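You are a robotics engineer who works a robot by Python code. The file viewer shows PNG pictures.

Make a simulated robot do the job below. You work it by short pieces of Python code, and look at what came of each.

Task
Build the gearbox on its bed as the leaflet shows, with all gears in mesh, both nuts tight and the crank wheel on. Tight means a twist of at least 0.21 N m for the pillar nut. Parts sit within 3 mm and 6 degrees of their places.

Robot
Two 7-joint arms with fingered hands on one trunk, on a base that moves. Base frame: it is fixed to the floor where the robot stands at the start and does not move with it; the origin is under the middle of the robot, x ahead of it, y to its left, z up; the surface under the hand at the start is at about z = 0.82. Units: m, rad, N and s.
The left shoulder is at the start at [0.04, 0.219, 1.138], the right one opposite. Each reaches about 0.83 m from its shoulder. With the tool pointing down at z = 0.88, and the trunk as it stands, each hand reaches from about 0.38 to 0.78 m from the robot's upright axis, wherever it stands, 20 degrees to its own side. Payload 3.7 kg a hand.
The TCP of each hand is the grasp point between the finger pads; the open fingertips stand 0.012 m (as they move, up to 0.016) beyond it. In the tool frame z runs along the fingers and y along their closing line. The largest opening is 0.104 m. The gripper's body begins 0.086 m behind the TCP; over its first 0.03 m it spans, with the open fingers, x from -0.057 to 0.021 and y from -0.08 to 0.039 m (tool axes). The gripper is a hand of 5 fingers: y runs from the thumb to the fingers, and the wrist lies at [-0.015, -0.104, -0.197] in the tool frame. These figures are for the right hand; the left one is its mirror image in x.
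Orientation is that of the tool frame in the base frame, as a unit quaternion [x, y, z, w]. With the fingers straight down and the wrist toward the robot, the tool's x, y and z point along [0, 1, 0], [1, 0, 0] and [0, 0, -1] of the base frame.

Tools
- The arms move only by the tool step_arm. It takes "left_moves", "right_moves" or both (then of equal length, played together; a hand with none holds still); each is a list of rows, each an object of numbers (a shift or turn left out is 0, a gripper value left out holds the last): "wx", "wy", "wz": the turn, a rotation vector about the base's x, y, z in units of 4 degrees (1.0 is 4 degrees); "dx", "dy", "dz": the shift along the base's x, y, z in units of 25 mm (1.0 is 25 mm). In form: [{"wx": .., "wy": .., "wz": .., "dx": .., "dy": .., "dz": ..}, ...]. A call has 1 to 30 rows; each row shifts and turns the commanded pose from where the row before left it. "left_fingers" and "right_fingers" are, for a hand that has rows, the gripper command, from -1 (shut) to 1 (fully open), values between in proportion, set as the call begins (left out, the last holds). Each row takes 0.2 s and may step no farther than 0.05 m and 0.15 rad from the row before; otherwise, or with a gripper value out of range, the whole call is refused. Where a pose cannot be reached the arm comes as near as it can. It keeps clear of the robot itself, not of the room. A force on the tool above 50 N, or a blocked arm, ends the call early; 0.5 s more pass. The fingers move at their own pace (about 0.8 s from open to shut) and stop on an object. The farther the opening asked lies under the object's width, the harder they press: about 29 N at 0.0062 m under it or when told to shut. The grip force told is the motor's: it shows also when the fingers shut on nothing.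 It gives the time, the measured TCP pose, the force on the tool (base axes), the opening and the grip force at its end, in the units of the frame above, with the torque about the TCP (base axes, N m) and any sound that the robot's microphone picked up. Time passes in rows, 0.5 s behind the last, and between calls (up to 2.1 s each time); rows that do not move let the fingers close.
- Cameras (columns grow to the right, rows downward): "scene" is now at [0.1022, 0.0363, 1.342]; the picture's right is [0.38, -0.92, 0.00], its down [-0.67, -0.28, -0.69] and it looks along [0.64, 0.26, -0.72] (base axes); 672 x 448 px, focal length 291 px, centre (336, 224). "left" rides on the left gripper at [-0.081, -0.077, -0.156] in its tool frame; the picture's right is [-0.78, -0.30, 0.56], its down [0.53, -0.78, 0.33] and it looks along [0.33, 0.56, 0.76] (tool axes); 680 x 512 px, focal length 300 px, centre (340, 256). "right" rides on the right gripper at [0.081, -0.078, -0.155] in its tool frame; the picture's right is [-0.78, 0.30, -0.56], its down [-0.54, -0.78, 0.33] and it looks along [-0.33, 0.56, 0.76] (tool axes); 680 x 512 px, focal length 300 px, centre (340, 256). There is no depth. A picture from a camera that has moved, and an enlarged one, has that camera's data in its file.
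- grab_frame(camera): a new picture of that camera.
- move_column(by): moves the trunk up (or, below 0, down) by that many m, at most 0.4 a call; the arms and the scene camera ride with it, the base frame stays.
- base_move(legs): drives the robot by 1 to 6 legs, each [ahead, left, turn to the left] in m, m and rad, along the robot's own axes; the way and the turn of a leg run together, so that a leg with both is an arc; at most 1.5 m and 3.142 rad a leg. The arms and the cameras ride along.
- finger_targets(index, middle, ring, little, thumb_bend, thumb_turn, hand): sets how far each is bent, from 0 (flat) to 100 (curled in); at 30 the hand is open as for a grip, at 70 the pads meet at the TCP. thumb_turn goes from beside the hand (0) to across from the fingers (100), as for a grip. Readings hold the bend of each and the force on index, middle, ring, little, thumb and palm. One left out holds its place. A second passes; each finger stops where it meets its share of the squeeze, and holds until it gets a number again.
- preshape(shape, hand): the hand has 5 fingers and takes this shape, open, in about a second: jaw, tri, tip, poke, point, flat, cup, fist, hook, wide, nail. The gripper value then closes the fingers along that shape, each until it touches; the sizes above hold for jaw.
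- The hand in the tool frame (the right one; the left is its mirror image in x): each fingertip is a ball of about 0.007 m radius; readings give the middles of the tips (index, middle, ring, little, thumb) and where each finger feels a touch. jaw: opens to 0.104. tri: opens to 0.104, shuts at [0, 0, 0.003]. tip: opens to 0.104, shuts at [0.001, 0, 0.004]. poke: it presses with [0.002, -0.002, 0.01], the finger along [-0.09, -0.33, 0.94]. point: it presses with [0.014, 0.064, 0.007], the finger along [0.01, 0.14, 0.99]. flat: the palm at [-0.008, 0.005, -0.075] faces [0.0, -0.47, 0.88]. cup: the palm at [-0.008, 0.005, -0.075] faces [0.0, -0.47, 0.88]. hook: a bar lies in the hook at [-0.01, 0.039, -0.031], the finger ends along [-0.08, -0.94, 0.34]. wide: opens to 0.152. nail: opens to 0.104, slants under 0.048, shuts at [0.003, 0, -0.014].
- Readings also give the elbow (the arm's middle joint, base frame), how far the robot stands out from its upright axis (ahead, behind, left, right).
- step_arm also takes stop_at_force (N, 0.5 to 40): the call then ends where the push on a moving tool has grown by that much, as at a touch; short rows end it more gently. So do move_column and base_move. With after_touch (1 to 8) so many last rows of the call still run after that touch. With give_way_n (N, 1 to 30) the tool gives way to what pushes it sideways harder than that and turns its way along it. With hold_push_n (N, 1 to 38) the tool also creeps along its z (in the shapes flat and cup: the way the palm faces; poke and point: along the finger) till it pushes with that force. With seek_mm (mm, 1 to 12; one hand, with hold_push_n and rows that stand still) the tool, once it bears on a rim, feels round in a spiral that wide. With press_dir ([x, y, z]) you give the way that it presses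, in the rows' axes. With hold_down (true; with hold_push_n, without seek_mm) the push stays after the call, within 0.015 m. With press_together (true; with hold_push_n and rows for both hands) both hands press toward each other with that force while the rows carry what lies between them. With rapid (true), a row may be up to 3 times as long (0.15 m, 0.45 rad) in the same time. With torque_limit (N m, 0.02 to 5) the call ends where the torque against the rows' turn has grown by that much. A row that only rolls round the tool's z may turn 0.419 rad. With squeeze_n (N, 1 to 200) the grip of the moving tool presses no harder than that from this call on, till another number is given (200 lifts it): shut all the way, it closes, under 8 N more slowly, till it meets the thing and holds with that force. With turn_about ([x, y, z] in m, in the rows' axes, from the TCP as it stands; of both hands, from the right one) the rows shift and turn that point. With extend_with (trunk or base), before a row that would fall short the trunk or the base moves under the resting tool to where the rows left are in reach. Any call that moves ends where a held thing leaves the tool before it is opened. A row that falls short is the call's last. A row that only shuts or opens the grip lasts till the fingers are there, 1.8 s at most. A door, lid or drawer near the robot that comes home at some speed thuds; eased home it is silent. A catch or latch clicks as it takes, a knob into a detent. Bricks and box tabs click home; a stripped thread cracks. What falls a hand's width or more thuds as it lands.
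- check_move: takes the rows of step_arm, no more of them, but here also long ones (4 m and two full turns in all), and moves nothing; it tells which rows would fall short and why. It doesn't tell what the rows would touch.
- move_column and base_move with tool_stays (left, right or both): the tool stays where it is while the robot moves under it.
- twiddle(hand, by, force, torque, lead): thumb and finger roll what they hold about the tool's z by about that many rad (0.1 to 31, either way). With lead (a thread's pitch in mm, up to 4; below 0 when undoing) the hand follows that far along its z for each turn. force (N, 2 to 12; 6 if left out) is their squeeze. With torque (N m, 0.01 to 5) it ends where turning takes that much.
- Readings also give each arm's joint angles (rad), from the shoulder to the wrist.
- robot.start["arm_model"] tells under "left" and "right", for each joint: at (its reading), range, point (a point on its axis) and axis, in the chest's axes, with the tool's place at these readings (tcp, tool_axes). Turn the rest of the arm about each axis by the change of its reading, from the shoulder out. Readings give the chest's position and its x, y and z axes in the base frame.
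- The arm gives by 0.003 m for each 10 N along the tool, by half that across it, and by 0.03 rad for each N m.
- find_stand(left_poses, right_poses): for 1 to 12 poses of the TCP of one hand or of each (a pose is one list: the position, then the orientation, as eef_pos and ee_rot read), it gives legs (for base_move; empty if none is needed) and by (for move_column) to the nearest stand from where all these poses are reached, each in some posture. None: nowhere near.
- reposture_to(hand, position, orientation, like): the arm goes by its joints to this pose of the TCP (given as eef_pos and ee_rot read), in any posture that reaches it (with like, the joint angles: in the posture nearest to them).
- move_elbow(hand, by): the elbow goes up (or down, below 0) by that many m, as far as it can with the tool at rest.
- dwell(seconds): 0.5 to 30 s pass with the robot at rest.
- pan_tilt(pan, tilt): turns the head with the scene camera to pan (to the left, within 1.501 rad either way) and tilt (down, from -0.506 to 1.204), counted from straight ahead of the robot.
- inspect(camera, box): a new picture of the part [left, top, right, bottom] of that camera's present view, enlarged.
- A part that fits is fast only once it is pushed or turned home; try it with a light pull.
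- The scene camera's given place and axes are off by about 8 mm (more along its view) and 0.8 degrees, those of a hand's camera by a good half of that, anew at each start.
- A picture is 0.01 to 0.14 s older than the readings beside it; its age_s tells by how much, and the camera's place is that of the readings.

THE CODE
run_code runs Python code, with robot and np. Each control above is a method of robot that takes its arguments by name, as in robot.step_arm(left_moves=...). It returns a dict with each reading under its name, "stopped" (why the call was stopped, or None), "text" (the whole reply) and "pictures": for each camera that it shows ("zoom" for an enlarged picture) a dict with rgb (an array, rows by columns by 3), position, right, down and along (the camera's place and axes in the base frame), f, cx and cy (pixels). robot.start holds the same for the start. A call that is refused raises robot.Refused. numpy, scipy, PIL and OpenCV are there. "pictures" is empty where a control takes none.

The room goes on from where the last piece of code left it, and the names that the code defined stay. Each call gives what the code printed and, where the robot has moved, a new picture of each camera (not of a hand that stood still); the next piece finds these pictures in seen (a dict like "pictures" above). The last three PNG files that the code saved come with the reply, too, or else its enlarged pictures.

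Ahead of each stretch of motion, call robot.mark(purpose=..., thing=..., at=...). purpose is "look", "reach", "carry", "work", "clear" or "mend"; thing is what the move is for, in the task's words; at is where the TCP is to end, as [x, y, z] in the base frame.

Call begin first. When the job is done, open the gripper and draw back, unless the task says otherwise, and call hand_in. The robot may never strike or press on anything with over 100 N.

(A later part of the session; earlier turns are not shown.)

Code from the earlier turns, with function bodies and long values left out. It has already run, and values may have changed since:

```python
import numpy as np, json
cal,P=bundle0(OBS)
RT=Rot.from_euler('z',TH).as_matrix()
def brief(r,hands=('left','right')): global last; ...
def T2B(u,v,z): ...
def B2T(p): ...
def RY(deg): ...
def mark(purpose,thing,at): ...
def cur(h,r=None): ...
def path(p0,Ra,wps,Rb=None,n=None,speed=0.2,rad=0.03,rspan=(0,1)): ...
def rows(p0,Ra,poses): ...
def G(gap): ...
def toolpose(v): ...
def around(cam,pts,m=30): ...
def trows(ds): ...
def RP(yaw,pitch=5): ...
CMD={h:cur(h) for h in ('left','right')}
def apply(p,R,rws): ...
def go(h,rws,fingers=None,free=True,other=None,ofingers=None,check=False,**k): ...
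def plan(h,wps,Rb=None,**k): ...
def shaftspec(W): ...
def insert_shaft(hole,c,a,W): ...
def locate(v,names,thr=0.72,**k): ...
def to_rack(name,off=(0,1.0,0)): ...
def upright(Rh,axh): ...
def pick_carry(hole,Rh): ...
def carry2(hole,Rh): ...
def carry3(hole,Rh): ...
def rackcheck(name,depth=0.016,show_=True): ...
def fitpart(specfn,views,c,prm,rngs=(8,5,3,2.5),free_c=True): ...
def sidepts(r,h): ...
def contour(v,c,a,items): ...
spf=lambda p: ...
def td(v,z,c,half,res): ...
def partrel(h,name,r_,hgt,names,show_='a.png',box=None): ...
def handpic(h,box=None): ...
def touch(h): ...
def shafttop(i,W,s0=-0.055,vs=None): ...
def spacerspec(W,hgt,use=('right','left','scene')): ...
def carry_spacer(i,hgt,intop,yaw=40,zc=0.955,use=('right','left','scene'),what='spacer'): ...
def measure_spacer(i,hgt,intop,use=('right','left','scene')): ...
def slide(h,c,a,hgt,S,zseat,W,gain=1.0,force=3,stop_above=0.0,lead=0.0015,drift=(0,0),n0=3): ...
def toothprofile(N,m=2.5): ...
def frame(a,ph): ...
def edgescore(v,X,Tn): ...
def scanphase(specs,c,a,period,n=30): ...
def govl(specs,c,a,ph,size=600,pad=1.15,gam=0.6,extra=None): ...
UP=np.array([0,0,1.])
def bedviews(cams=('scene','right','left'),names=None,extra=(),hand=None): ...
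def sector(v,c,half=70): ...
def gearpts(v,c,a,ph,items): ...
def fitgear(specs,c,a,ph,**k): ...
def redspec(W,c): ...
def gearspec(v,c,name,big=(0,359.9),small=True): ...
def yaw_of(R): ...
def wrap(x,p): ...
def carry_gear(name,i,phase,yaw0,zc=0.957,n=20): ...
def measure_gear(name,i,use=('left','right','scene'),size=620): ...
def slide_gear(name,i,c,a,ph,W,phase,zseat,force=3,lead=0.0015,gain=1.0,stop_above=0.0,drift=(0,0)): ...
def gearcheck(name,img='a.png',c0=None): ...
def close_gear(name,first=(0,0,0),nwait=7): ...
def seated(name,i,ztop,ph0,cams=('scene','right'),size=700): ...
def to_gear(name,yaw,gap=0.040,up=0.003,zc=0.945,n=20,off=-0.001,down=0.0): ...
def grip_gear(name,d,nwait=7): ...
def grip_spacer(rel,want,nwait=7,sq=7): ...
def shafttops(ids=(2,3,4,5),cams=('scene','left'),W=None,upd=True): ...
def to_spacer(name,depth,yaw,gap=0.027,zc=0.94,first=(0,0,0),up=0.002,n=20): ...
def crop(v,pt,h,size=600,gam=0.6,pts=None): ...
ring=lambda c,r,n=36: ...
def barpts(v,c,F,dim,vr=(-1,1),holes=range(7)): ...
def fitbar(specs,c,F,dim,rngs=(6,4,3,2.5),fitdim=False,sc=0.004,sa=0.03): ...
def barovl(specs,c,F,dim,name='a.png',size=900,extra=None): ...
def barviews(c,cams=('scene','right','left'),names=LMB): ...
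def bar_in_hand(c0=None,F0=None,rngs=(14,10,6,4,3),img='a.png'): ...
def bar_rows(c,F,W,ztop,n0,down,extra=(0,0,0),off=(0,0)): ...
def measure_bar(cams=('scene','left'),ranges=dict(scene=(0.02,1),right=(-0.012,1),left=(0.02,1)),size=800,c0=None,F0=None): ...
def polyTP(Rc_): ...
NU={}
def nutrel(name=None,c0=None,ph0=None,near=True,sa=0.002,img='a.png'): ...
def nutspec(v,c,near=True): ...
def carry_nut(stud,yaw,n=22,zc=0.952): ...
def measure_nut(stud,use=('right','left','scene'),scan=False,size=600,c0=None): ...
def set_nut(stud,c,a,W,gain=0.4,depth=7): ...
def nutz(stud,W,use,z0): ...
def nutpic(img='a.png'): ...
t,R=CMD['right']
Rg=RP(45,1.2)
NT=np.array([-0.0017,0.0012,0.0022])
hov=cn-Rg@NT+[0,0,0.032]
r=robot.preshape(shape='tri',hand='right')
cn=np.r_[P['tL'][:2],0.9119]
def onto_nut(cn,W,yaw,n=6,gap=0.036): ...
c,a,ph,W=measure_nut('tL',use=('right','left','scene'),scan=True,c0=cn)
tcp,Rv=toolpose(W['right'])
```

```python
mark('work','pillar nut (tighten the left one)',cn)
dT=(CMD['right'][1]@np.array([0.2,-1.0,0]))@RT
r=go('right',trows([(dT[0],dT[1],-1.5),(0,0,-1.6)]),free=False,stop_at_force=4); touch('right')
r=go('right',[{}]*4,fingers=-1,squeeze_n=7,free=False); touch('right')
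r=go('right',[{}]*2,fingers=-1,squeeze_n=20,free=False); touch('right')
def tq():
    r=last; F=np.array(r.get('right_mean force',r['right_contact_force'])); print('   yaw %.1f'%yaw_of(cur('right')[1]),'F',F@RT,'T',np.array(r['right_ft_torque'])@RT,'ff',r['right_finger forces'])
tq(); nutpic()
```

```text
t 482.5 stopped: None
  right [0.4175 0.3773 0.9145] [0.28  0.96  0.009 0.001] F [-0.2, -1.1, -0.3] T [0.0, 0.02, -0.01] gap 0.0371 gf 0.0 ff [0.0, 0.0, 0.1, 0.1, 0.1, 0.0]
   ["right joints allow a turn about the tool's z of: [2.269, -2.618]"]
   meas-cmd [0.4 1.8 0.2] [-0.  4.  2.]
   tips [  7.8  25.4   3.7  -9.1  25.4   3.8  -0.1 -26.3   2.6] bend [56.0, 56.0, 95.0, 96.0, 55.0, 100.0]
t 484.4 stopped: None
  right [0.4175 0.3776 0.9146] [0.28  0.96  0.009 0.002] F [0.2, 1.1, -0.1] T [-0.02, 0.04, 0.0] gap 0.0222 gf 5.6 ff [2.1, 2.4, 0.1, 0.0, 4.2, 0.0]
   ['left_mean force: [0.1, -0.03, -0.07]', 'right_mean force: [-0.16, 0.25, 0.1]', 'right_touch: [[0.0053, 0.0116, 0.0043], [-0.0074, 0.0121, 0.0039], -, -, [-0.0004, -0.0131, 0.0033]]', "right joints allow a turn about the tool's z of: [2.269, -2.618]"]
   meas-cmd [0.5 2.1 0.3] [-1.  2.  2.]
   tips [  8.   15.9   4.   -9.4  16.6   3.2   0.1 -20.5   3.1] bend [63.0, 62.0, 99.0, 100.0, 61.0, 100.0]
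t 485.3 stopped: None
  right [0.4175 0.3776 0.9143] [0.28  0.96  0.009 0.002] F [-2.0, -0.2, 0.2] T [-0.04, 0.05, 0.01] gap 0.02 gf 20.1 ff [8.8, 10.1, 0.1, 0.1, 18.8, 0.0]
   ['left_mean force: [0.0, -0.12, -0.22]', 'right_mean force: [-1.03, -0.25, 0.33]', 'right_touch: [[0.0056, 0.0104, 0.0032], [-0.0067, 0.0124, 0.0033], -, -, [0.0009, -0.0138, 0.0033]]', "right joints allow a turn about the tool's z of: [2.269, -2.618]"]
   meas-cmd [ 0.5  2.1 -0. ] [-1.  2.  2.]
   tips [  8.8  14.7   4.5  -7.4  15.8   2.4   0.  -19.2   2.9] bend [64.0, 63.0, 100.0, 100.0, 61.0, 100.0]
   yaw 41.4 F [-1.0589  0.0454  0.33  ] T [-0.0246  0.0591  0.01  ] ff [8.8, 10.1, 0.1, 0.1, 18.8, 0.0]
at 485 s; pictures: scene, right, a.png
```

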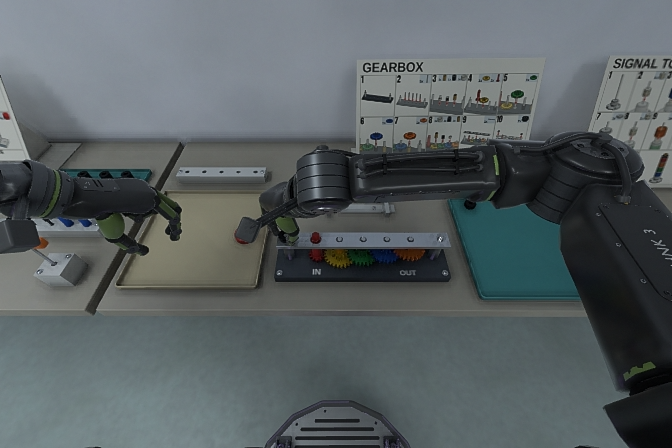

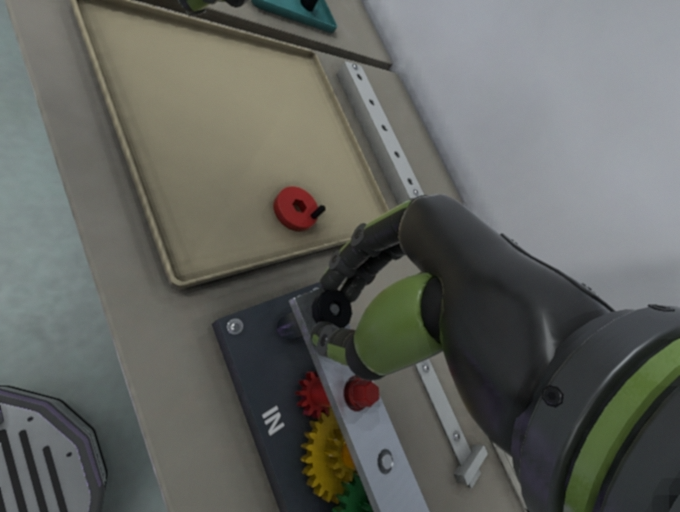

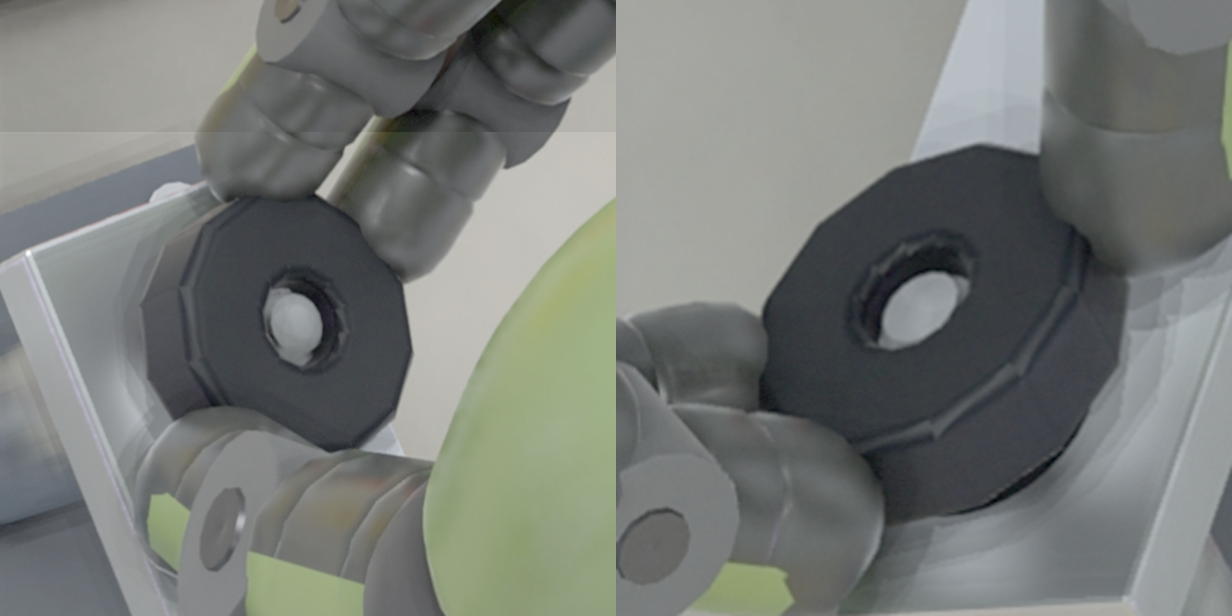

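```python
r=go('right',trows([(0,0,0,-2.0)]*7),free=False,torque_limit=0.28,stop_at_force=10); touch('right'); tq()
def nutphase(stud,cn):
    v=around('left',[P[stud],P['sfl'],P['IN'],P['OUT'],P['sfr']],m=25); locate(v,['sfl','IN','OUT','sfr']); sp=[(v,nutspec(v,cn)+[('ring',.0042,-0.0008,'far')])]
    ph0=scanphase(sp,cn,UP,np.radians(30)); c_,a_,ph_=fitgear(sp,cn,UP,ph0,sa=0.002,sz=0.0003,rngs=(5,3,2.5)); print('nut',B2T(c_),'phase %.1f'%np.degrees(ph_)); return np.degrees(ph_)
nutphase('tL',cn); nutpic()
```

```text
t 487.2 stopped: None
  right [0.4161 0.3776 0.9138] [0.394 0.919 0.011 0.003] F [-1.7, 2.9, -0.6] T [0.03, 0.0, 0.17] gap 0.0196 gf 19.7 ff [10.1, 9.9, 0.0, 0.0, 16.9, 0.1]
   ['right_touch: [[0.0056, 0.0115, 0.004], [-0.0067, 0.0124, 0.0036], -, -, [-0.002, -0.0141, 0.003]]', "right joints allow a turn about the tool's z of: [2.094, -2.967]"]
   meas-cmd [-0.9  2.5 -0.5] [ 3. -0.  4.]
   tips [  8.5  14.8   3.5  -8.1  17.3   4.1  -2.3 -18.5   1.8] bend [64.0, 62.0, 100.0, 100.0, 62.0, 100.0]
   yaw 27.5 F [-0.8292  3.2577 -0.6   ] T [ 0.0288 -0.0083  0.17  ] ff [10.1, 9.9, 0.0, 0.0, 16.9, 0.1]
left dv [ 0.1  0.2 -0.3 -0.2  0.1 -0.1] {'sfl': 0.1, 'IN': 0.1}
fit median |res| 0.23 inliers 0.90
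nut [ -0.09 148.11 911.86] phase 39.6
at 487 s; pictures: scene, right, a.png
```

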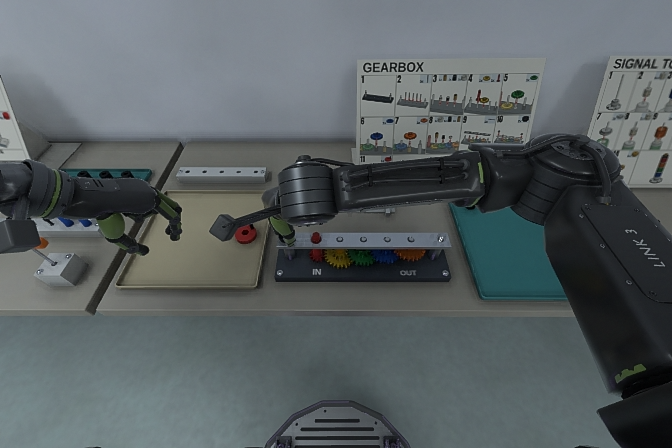

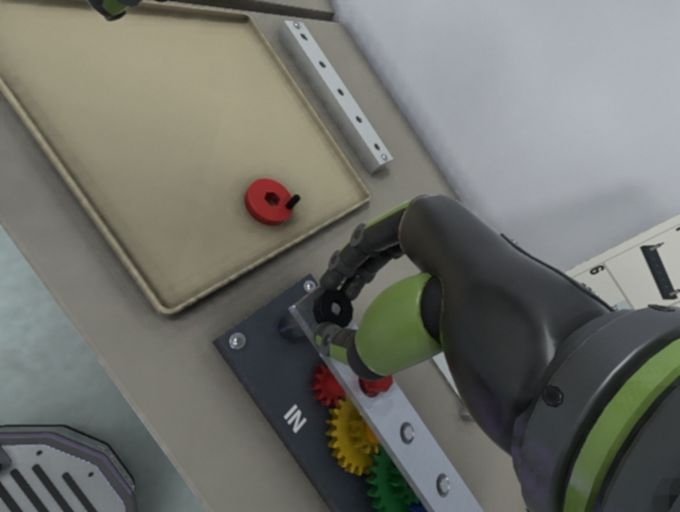

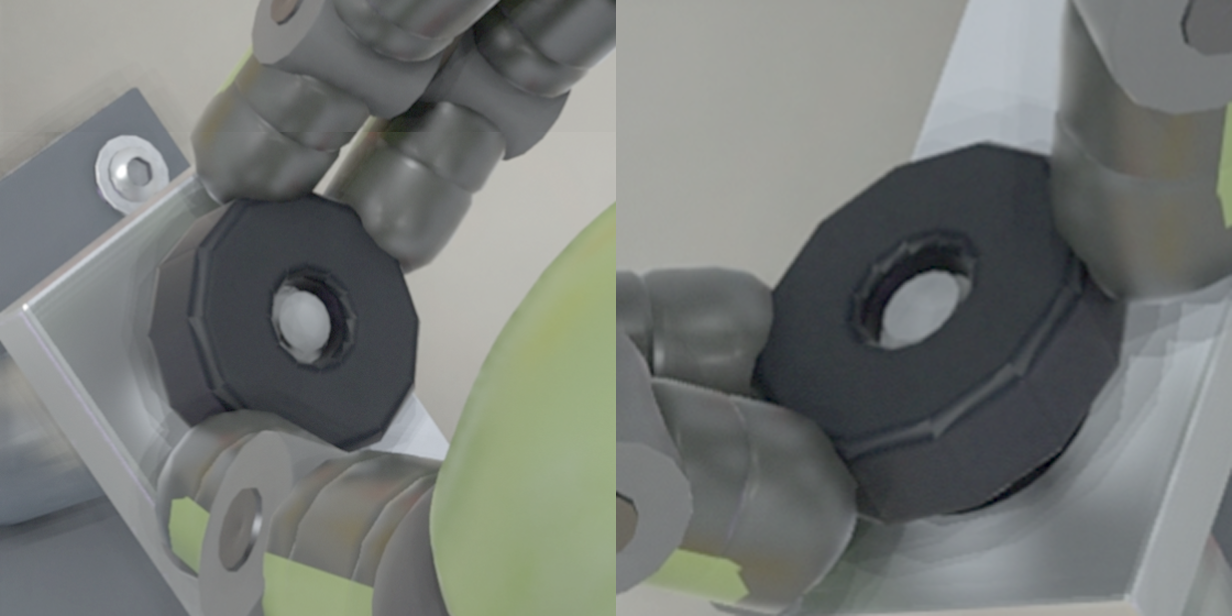

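```python
r=go('right',trows([(-0.1,0.3,0,-2.0)]+[(0,0,0,-2.0)]*6)+[{},{}],free=False,torque_limit=0.14,stop_at_force=10); touch('right'); tq()
nutphase('tL',cn); nutpic()
```

```text
t 491.1 stopped: stopped in row 9 (right hand): the force on the tool changed by as much as was asked; the commanded pose now lies on the row's line, as far along as the tool got
  right [0.4192 0.3817 0.9153] [0.505 0.863 0.015 0.004] F [2.4, 9.8, 0.5] T [0.03, 0.0, 0.01] gap 0.0124 gf 19.8 ff [0.0, 9.4, 0.1, 0.1, 14.1, 0.1]
   ['left_mean force: [0.37, 0.2, 0.48]', 'right_mean force: [0.32, 8.07, 0.08]', 'right_touch: [-, [-0.0089, 0.0095, 0.0037], -, -, [0.0083, -0.0014, 0.0024]]', "right joints allow a turn about the tool's z of: [1.745, -3.142]", "stopped in row 9 (right hand): the force on the tool changed by as much as was asked; the commanded pose now lies on the row's line, as far along as the tool got"]
   tips [ 7.3  8.5  2.6 -9.8 14.3  3.6 12.1  1.5 -2.9] bend [70.0, 64.0, 100.0, 100.0, 67.0, 96.0]
   yaw 13.2 F [2.5453 7.6648 0.08  ] T [ 0.0288 -0.0083  0.01  ] ff [0.0, 9.4, 0.1, 0.1, 14.1, 0.1]
left dv [ 0.1  0.2 -0.3 -0.2  0.1 -0.1] {'sfl': 0.2, 'IN': 0.2}
fit median |res| 1.43 inliers 0.48
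nut [ -0.3  148.15 911.9 ] phase 12.9
at 491 s; pictures: scene, right, a.png
```

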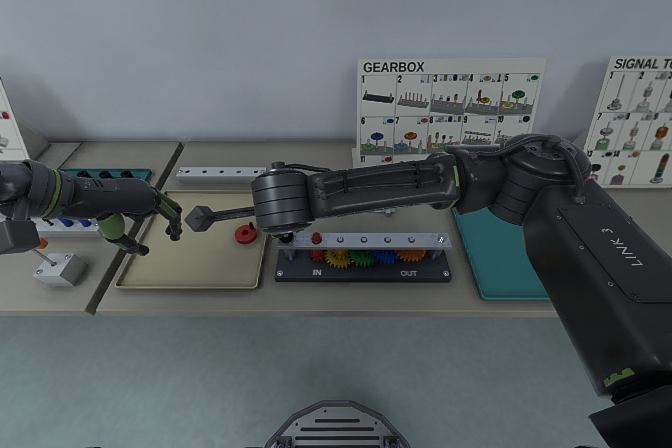

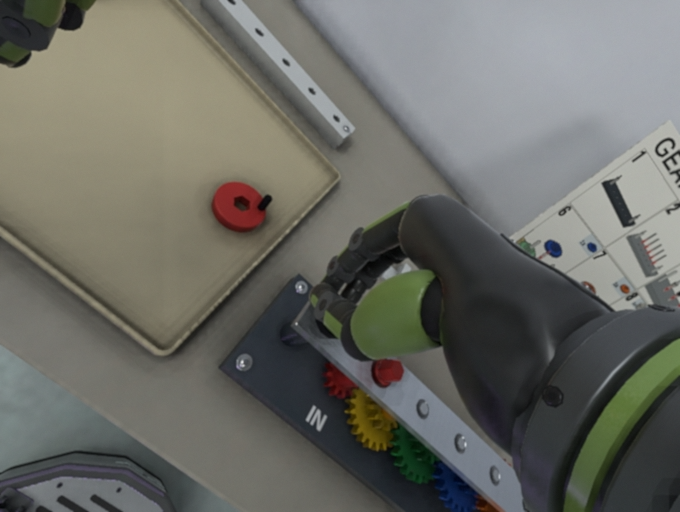

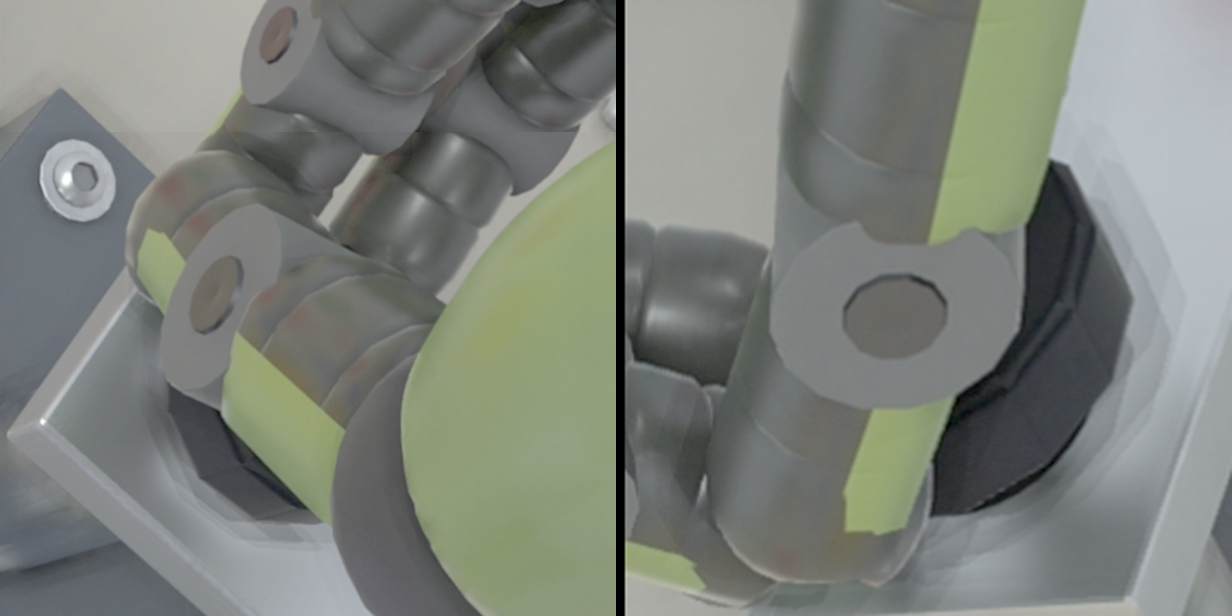

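```python
mark('mend','pillar nut (regrip the left one deeper)',cn)
t,R=CMD['right']; Rg=RP(19,4); NT=np.array([-0.0015,0.0012,0.0004]); tg=cn-Rg@NT
p1=[(t+RT@np.array(d_)/1000,R) for d_ in ((0.5,2,2),(0.8,3,7),(0.8,3,13),(0.8,3,15))]
p2=path(p1[-1][0],R,[tg+[0,0,0.016],tg+[0,0,0.004]],Rg,n=7,rad=0.008,rspan=(0,0.7))
r=go('right',rows(t,R,p1+p2),fingers=G(0.038),squeeze_n=200,free=False); touch('right')
c,a,ph,W=measure_nut('tL',use=('right','left'),scan=True,c0=cn); tcp,Rv=toolpose(W['right']); print(Rv.T@(cn-tcp)*1000,B2T(tcp),B2T(cur('right')[0])); nutphase('tL',cn)
```

```text
t 493.6 stopped: None
  right [0.4154 0.375  0.9174] [0.46  0.887 0.029 0.019] F [0.0, -0.1, 0.8] T [0.03, -0.03, -0.01] gap 0.0392 gf 0.1 ff [0.0, 0.1, 0.0, 0.0, 0.0, 0.0]
   ["right joints allow a turn about the tool's z of: [1.92, -3.491]"]
   meas-cmd [-2.2 -1.9  1.2] [-7. -2.  1.]
   tips [  8.8  26.2   3.3  -9.1  26.    4.4  -0.2 -26.4   2.9] bend [55.0, 55.0, 95.0, 96.0, 54.0, 100.0]
scene dv [ 0.2 -0.   0.1 -0.   0.1  0. ] {'sfl': 0.0, 'sfr': 0.2, 'OUT': 0.1, 'IN': 0.1, 'tR': 0.2}
right dv [ 0.6  0.2  0.2 -0.3  1.1 -0.5] {'IN': 0.1}
left dv [ 0.2  0.2 -0.3 -0.2  0.1 -0.1] {'sfl': 0.2, 'IN': 0.2}
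fit median |res| 0.42 inliers 0.90
top [  0.53 147.82 911.86] bottom [  0.36 148.09 896.76] lean [ 0.66 -1.02] phase 5.598996381644179 stud [ -0.19 148.18 909.84] inhand [-2.3487  3.8224  6.2507] yaw 19.068075990523575
[-1.7777  3.2547  6.1645] [ -4.24 148.7  917.82] [ -4.07 147.3  917.4 ]
left dv [ 0.2  0.2 -0.3 -0.2  0.1 -0.1] {'sfl': 0.2, 'IN': 0.2}
fit median |res| 0.20 inliers 0.90
nut [  0.   148.03 911.91] phase 33.6
at 494 s; pictures: scene, right, a.png
```

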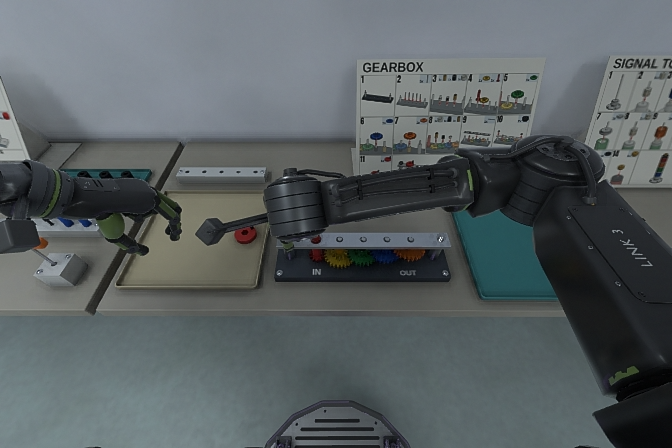

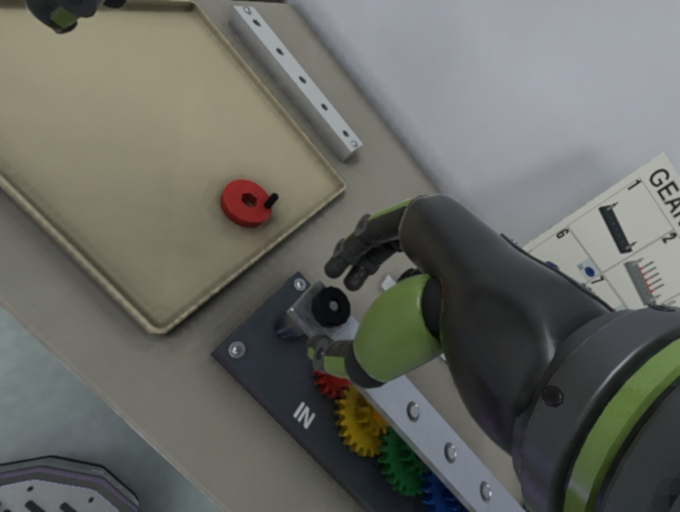

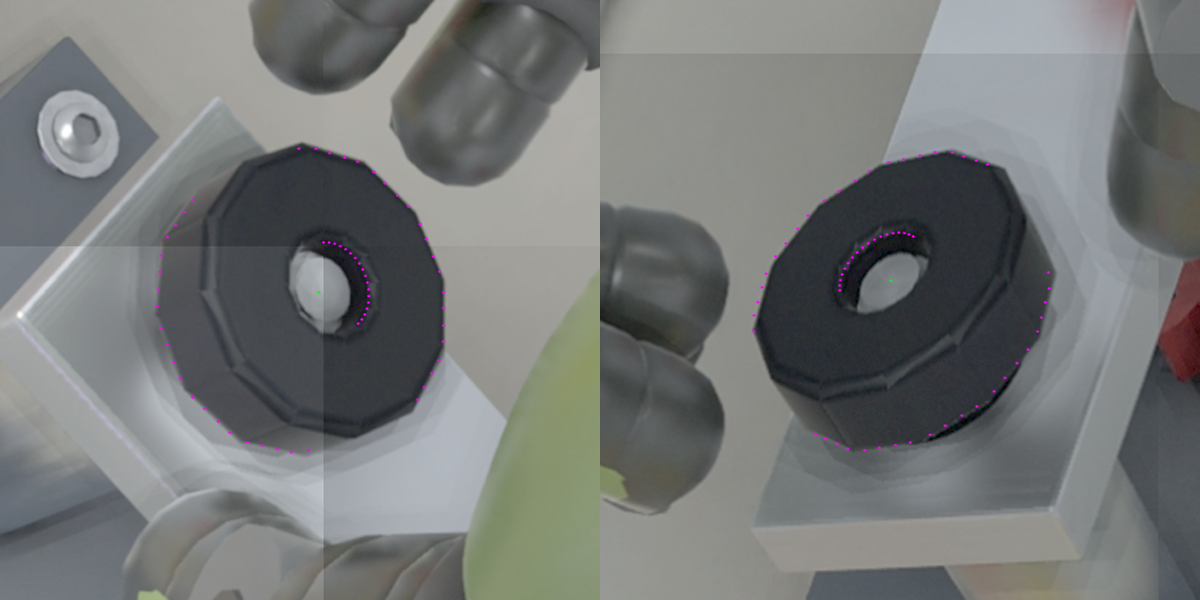

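```python
def settle_on_nut(cn,W,yaw,pitch=4,n=3):
    tcp,Rv=toolpose(W['right']); t,R=cur('right'); Rg=RP(yaw,pitch); d=cn-Rg@NT-tcp; print('move',d@RT*1000)
    r=go('right',rows(t,R,path(t,R,[t+d],Rg,n=n)),free=False,stop_at_force=4); touch('right')
mark('work','pillar nut (tighten the left one)',cn)
settle_on_nut(cn,W,12.5)
c,a,ph,W=measure_nut('tL',use=('right','left'),scan=True,c0=cn); tcp,Rv=toolpose(W['right']); print(Rv.T@(cn-tcp)*1000,B2T(tcp),B2T(cur('right')[0]))
```

```text
move [ 2.5287  0.6811 -5.6083]
t 494.6 stopped: None
  right [0.4182 0.3776 0.9115] [0.508 0.86  0.029 0.018] F [-0.6, -0.1, 0.3] T [0.03, 0.0, -0.02] gap 0.0392 gf 0.1 ff [0.0, 0.0, 0.0, 0.1, 0.0, 0.1]
   ["right joints allow a turn about the tool's z of: [1.745, -3.491]"]
   meas-cmd [-1.3 -0.9  0.9] [-9.  0.  6.]
   tips [  8.8  26.2   3.3  -9.1  26.    4.4  -0.2 -26.4   2.9] bend [55.0, 55.0, 95.0, 96.0, 54.0, 100.0]
scene dv [ 0.2 -0.1  0.2  0.   0.1  0. ] {'sfl': 0.1, 'sfr': 0.2, 'OUT': 0.1, 'IN': 0.1, 'tR': 0.2}
right dv [ 0.4  0.1  0.1 -0.1  0.8 -0.3] {'IN': 0.1}
left dv [ 0.1  0.2 -0.4 -0.3  0.1 -0.1] {'sfl': 0.2, 'IN': 0.2}
fit median |res| 0.18 inliers 0.93
top [  0.5  147.58 911.54] bottom [  0.42 147.82 896.44] lean [ 0.31 -0.88] phase 5.490763328205494 stud [ -0.19 148.18 909.84] inhand [-2.8365  1.3362  0.7906] yaw 12.766462175356912
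[-2.1037  0.8133  0.395 ] [ -1.48 150.04 912.24] [ -0.66 149.02 911.5 ]
at 495 s; pictures: scene, right, a.png
```

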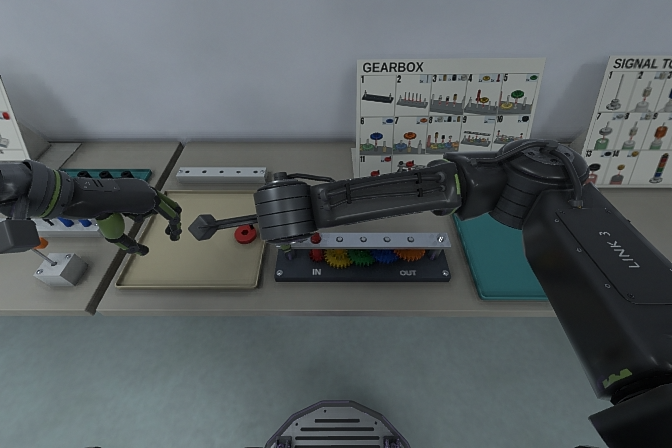

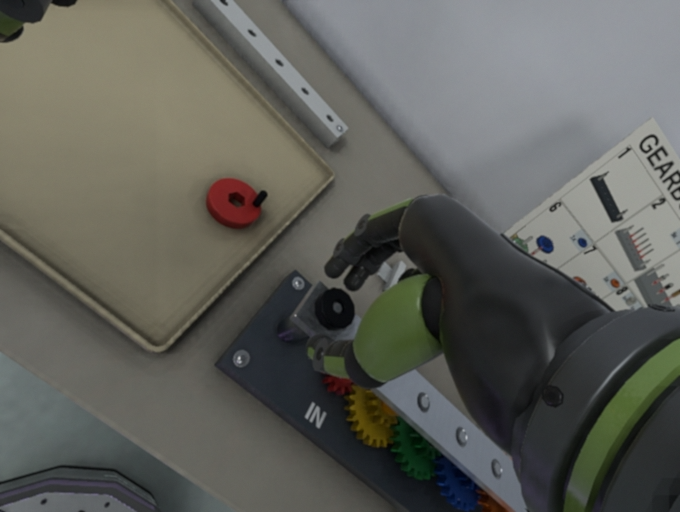

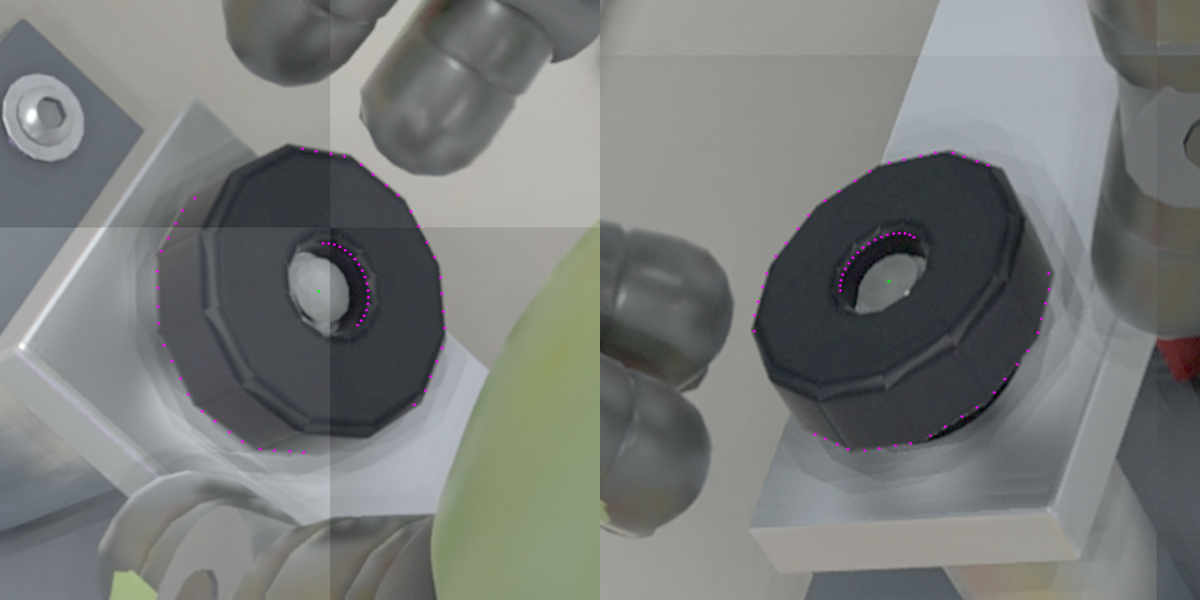

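```python
xT=CMD['right'][1][:,0]@RT
r=go('right',trows([tuple(-1.1*xT)])+[{}]*3,fingers=-1,squeeze_n=7,free=False); touch('right')
r=go('right',[{}]*3,fingers=-1,squeeze_n=25,free=False); touch('right'); tq()
F=np.array(last['right_mean force'])
if np.linalg.norm(F)<6 and min(last['right_finger forces'][:2])>5:
    r=go('right',trows([(0,-0.15,0,-4.0)]*7),free=False,torque_limit=0.27,stop_at_force=12); touch('right'); tq()
```

```text
t 495.8 stopped: None
  right [0.4178 0.3759 0.9101] [0.508 0.86  0.029 0.018] F [1.6, 0.5, 0.1] T [0.01, 0.01, -0.02] gap 0.0213 gf 6.8 ff [2.0, 2.4, 0.0, 0.0, 2.9, 0.1]
   ['left_mean force: [-0.03, -0.14, 0.21]', 'right_mean force: [0.89, 0.48, 0.07]', 'right_touch: [[0.0063, 0.0118, 0.0038], [-0.0063, 0.0132, 0.0039], -, -, [0.0007, -0.014, 0.0029]]', "right joints allow a turn about the tool's z of: [1.745, -3.491]"]
   meas-cmd [-2.4 -1.3 -0.5] [-9.  0.  6.]
   tips [  9.   17.6   4.2  -9.2  17.6   3.7  -0.5 -18.9   2.7] bend [62.0, 62.0, 96.0, 97.0, 61.0, 100.0]
t 496.9 stopped: None
  right [0.4178 0.3758 0.91  ] [0.508 0.86  0.029 0.018] F [0.9, -0.1, -0.4] T [0.0, -0.04, -0.02] gap 0.0175 gf 20.6 ff [10.3, 10.9, 0.0, 0.0, 18.9, 0.0]
   ['left_mean force: [-0.01, -0.12, -0.09]', 'right_mean force: [1.57, 0.64, -0.03]', 'right_touch: [[0.0073, 0.0121, 0.0047], [-0.0067, 0.0126, 0.0039], -, -, [-0.0002, -0.0143, 0.0038]]', "right joints allow a turn about the tool's z of: [1.745, -3.491]"]
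   meas-cmd [-2.5 -1.4 -0.6] [-9.  0.  6.]
   tips [  9.   16.3   3.4  -8.3  16.1   3.6   0.8 -17.5   3.2] bend [63.0, 63.0, 100.0, 100.0, 61.0, 100.0]
   yaw 12.8 F [ 1.6859  0.1795 -0.03  ] T [-0.0111 -0.0384 -0.02  ] ff [10.3, 10.9, 0.0, 0.0, 18.9, 0.0]
t 499.5 stopped: stopped in row 7 (right hand): the torque grew by the amount asked; the commanded pose is now the measured one
  right [0.4182 0.377  0.9113] [0.665 0.746 0.027 0.023] F [0.6, 2.5, -0.1] T [0.04, -0.03, 0.34] gap 0.0157 gf 24.7 ff [19.3, 14.5, 0.0, 0.0, 24.3, 0.0]
   ['right_touch: [[0.0063, 0.0123, 0.0043], [-0.0076, 0.0138, 0.0047], -, -, [-0.0017, -0.0132, 0.003]]', "right joints allow a turn about the tool's z of: [1.396, -3.665]", 'stopped in row 7 (right hand): the torque grew by the amount asked; the commanded pose is now the measured one']
   tips [  9.3  15.2   4.3  -9.6  16.4   4.2  -1.9 -18.1   2.2] bend [64.0, 62.0, 100.0, 100.0, 62.0, 100.0]
   yaw -9.5 F [ 1.2697  2.2356 -0.1   ] T [ 0.0301 -0.0399  0.34  ] ff [19.3, 14.5, 0.0, 0.0, 24.3, 0.0]
at 499 s; pictures: scene, right
```

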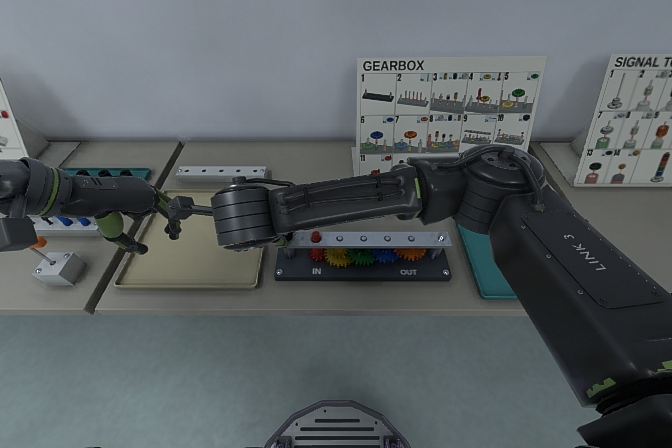

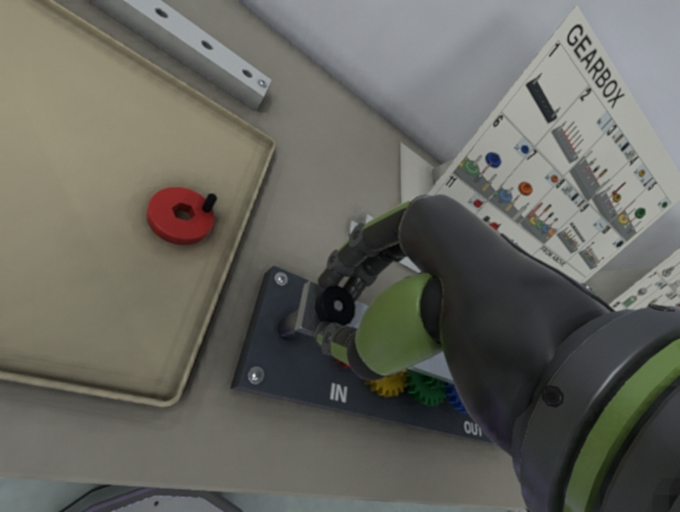

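```python
DONE=['tL']
NB=np.array([-0.001,0.0012,0.0006])
t,R=CMD['right']; Rg=RY(82); gN=NU['nutA'][0]-Rg@NB
mark('reach','second pillar nut',gN)
p1=[(t,R),(t,R),(t+[0,0,0.003],R)]
p2=path(p1[-1][0],R,[np.r_[t[:2],0.95],T2B(110,-215,0.945),gN+[0,0,0.045]],Rg,n=24,rad=0.035,rspan=(0.08,0.95))
r=go('right',rows(t,R,p1+p2),fingers=G(0.040),squeeze_n=200,check=True)
r=robot.preshape(shape='tip',hand='right'); brief(r,['right'])
nutphase('tL',cn)
```

```text
t 506.7 stopped: None
  right [0.6814 0.0125 0.8822] [-0.068  0.998  0.002 -0.003] F [0.1, -0.1, -0.7] T [-0.02, 0.0, -0.01] gap 0.042 gf 0.0 ff [0.0, 0.0, 0.1, 0.0, 0.1, 0.1]
   ["right joints allow a turn about the tool's z of: [3.84, -0.175]"]
   meas-cmd [-1.7 -0.8 -0.3] [ 5.  5. -5.]
t 507.6 stopped: None
  right [0.6812 0.0125 0.8821] [-0.068  0.998  0.002 -0.003] F [0.5, 0.1, 0.7] T [-0.01, 0.0, -0.03] gap 0.0941 gf 0.1 ff [0.0, 0.0, 0.0, 0.1, 0.1, 0.0]
   []
left dv [-0.3 -0.2  0.3  0.2 -0.5 -0. ] {'sfl': 0.3, 'IN': 0.2}
fit median |res| 0.17 inliers 0.97
nut [  0.01 148.01 911.91] phase 5.5
at 514 s; pictures: scene, right, 3374_zoom.png, 3375_zoom.png, 3376_zoom.png
```

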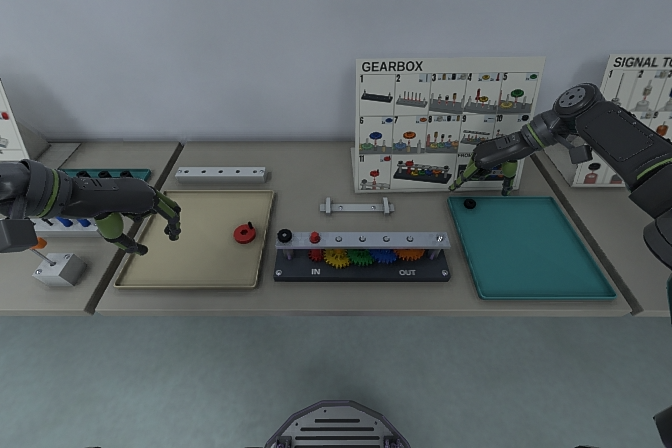

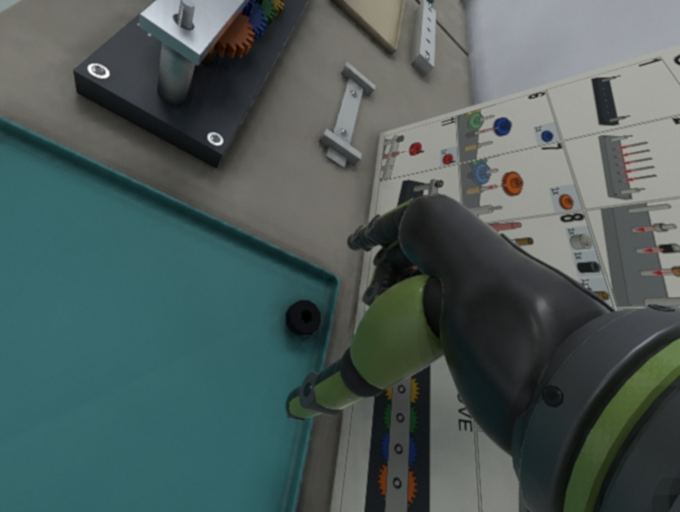

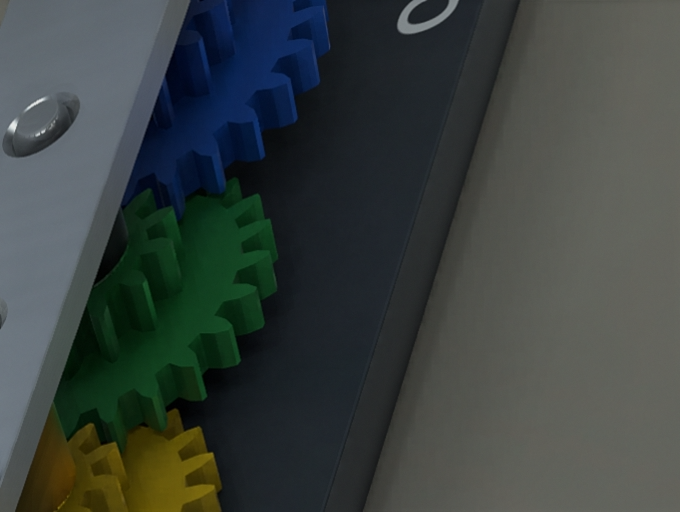

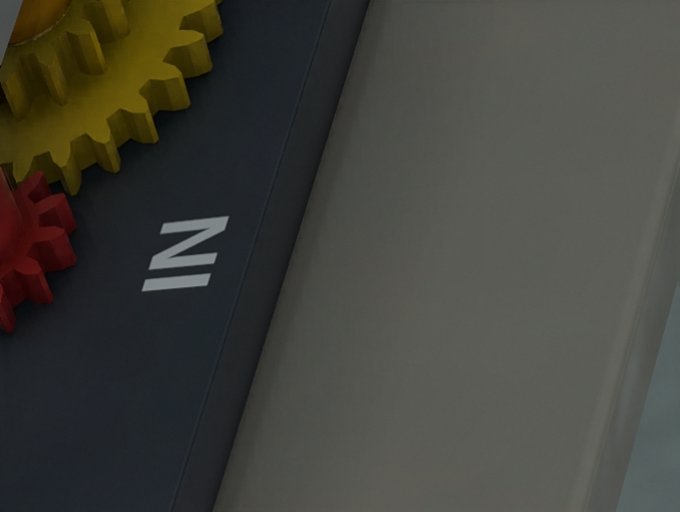

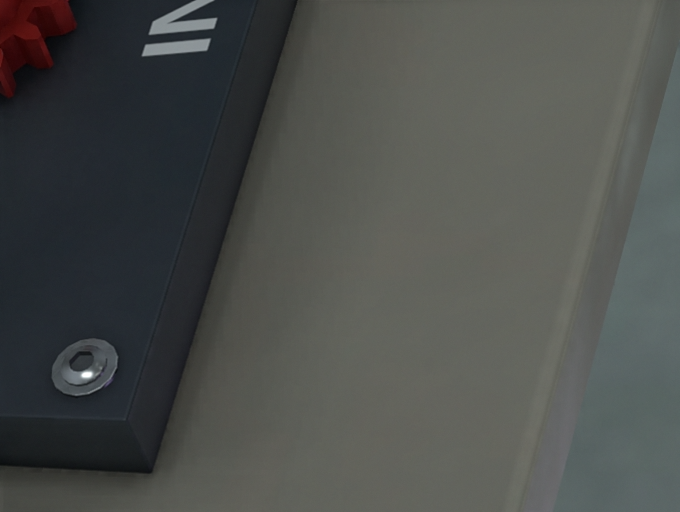

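```python
r=go('right',plan('right',[gN+[0,0,0.007]],Rg,n=7),fingers=G(0.037)); touch('right')
rel,dp=nutrel('nutA')
```

```text
t 517.3 stopped: None
  right [0.6815 0.0146 0.8444] [-0.069  0.998 -0.002  0.   ] F [0.4, -0.8, 0.1] T [0.0, -0.01, 0.03] gap 0.0359 gf 0.0 ff [0.0, 0.1, 0.0, 0.0, 0.0, 0.0]
   ["right joints allow a turn about the tool's z of: [3.665, -0.175]"]
   meas-cmd [-1.   1.2 -0.1] [-4.  1. -3.]
   tips [ -0.7  25.4   3.9  -9.2  -4.6 -47.   -0.1 -25.8   3. ] bend [55.0, 93.0, 95.0, 96.0, 58.0, 100.0]
fit median |res| 0.41 inliers 0.92
[ 151.63 -275.18  836.52] [0.05 0.02] phase 18.10392790378662 rel [ 0.1379 -2.0977  8.3542] tcp [ 152.09 -273.08  844.86] yaw 81.66939219166485
at 517 s; pictures: scene, right, a.png
```

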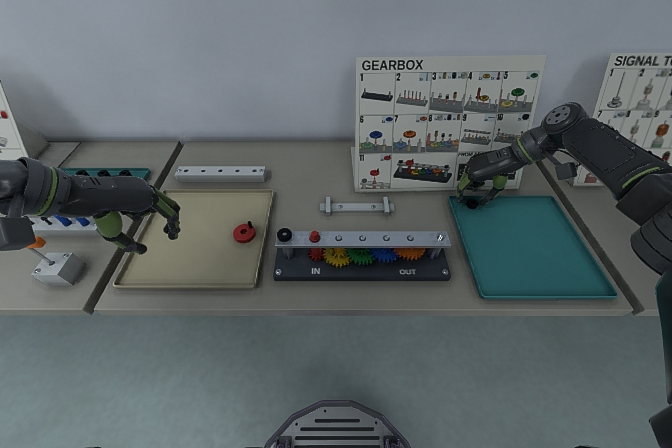

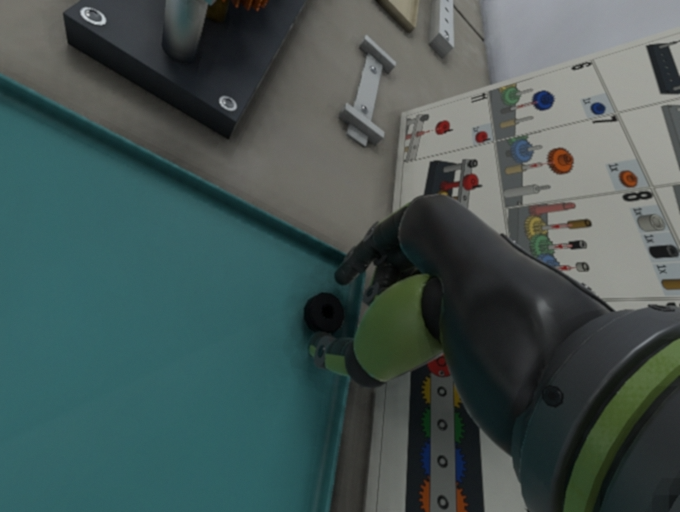

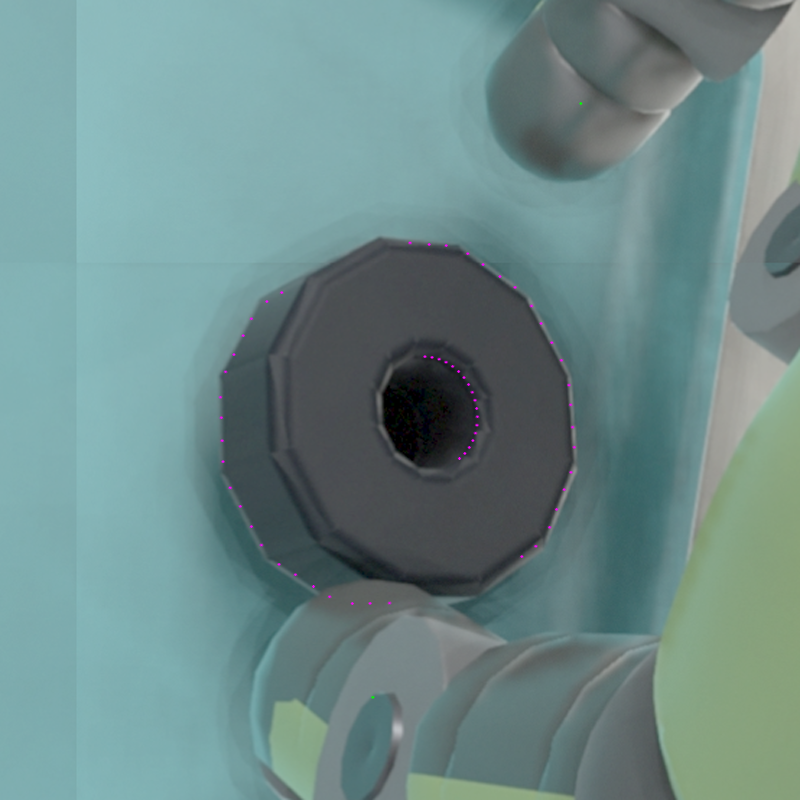

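```python
dT=(CMD['right'][1]@np.array([1.4,-3.7,0]))@RT
r=go('right',trows([(dT[0]*0.6,dT[1]*0.6,-2,-1.5),(dT[0]*0.4,dT[1]*0.4,-2.5,-1.0),(0,0,-1.8),(0,0,-1.0)]),free=False,stop_at_force=2.5); touch('right'); print(B2T(cur('right')[0]))
r=go('right',trows([(0,0,0.6 if r['stopped'] else 0)])+[{}]*5,fingers=-1,squeeze_n=7,free=False); touch('right')
rel,dp=nutrel(c0=np.array([-1.4,1.9,0.9])/1000,ph0=-1)
```

```text
t 518.4 stopped: None
  right [0.6804 0.0102 0.8373] [-0.048  0.999 -0.001 -0.001] F [-0.1, 0.3, 0.0] T [0.04, -0.01, -0.01] gap 0.0376 gf 0.1 ff [0.1, 0.0, 0.1, 0.0, 0.0, 0.0]
   ["right joints allow a turn about the tool's z of: [3.665, -0.175]"]
   meas-cmd [-1.   0.2  0.1] [ 0.  2. -0.]
   tips [ -0.7  26.6   3.5  -9.2  -4.6 -47.   -0.1 -25.8   3. ] bend [55.0, 93.0, 95.0, 96.0, 55.0, 100.0]
[ 149.38 -276.68  837.3 ]
t 520.4 stopped: None
  right [0.6803 0.0101 0.8375] [-0.048  0.999 -0.001 -0.001] F [0.1, -0.6, -1.3] T [-0.02, 0.0, 0.01] gap 0.0231 gf 6.9 ff [6.7, 0.0, 0.0, 0.1, 6.6, 0.0]
   ['left_mean force: [-0.05, 0.09, -0.01]', 'right_mean force: [0.18, 0.17, -0.07]', 'right_touch: [[0.0003, 0.0131, 0.0044], -, -, -, [-0.0013, -0.0131, 0.0027]]', "right joints allow a turn about the tool's z of: [3.665, -0.175]"]
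   meas-cmd [-1.1  0.2  0.3] [ 0.  2. -0.]
   tips [  0.1  18.1   4.5  -8.3  -2.5 -56.9  -0.4 -20.    3.7] bend [61.0, 99.0, 100.0, 100.0, 61.0, 100.0]
fit median |res| 0.42 inliers 0.83
[ 151.42 -274.87  836.75] [0.06 0.  ] phase 76.79281713385949 rel [-1.7796  1.1917  1.2351] tcp [ 149.45 -275.71  838.  ] yaw 79.45449884751575
at 520 s; pictures: scene, right, a.png
```

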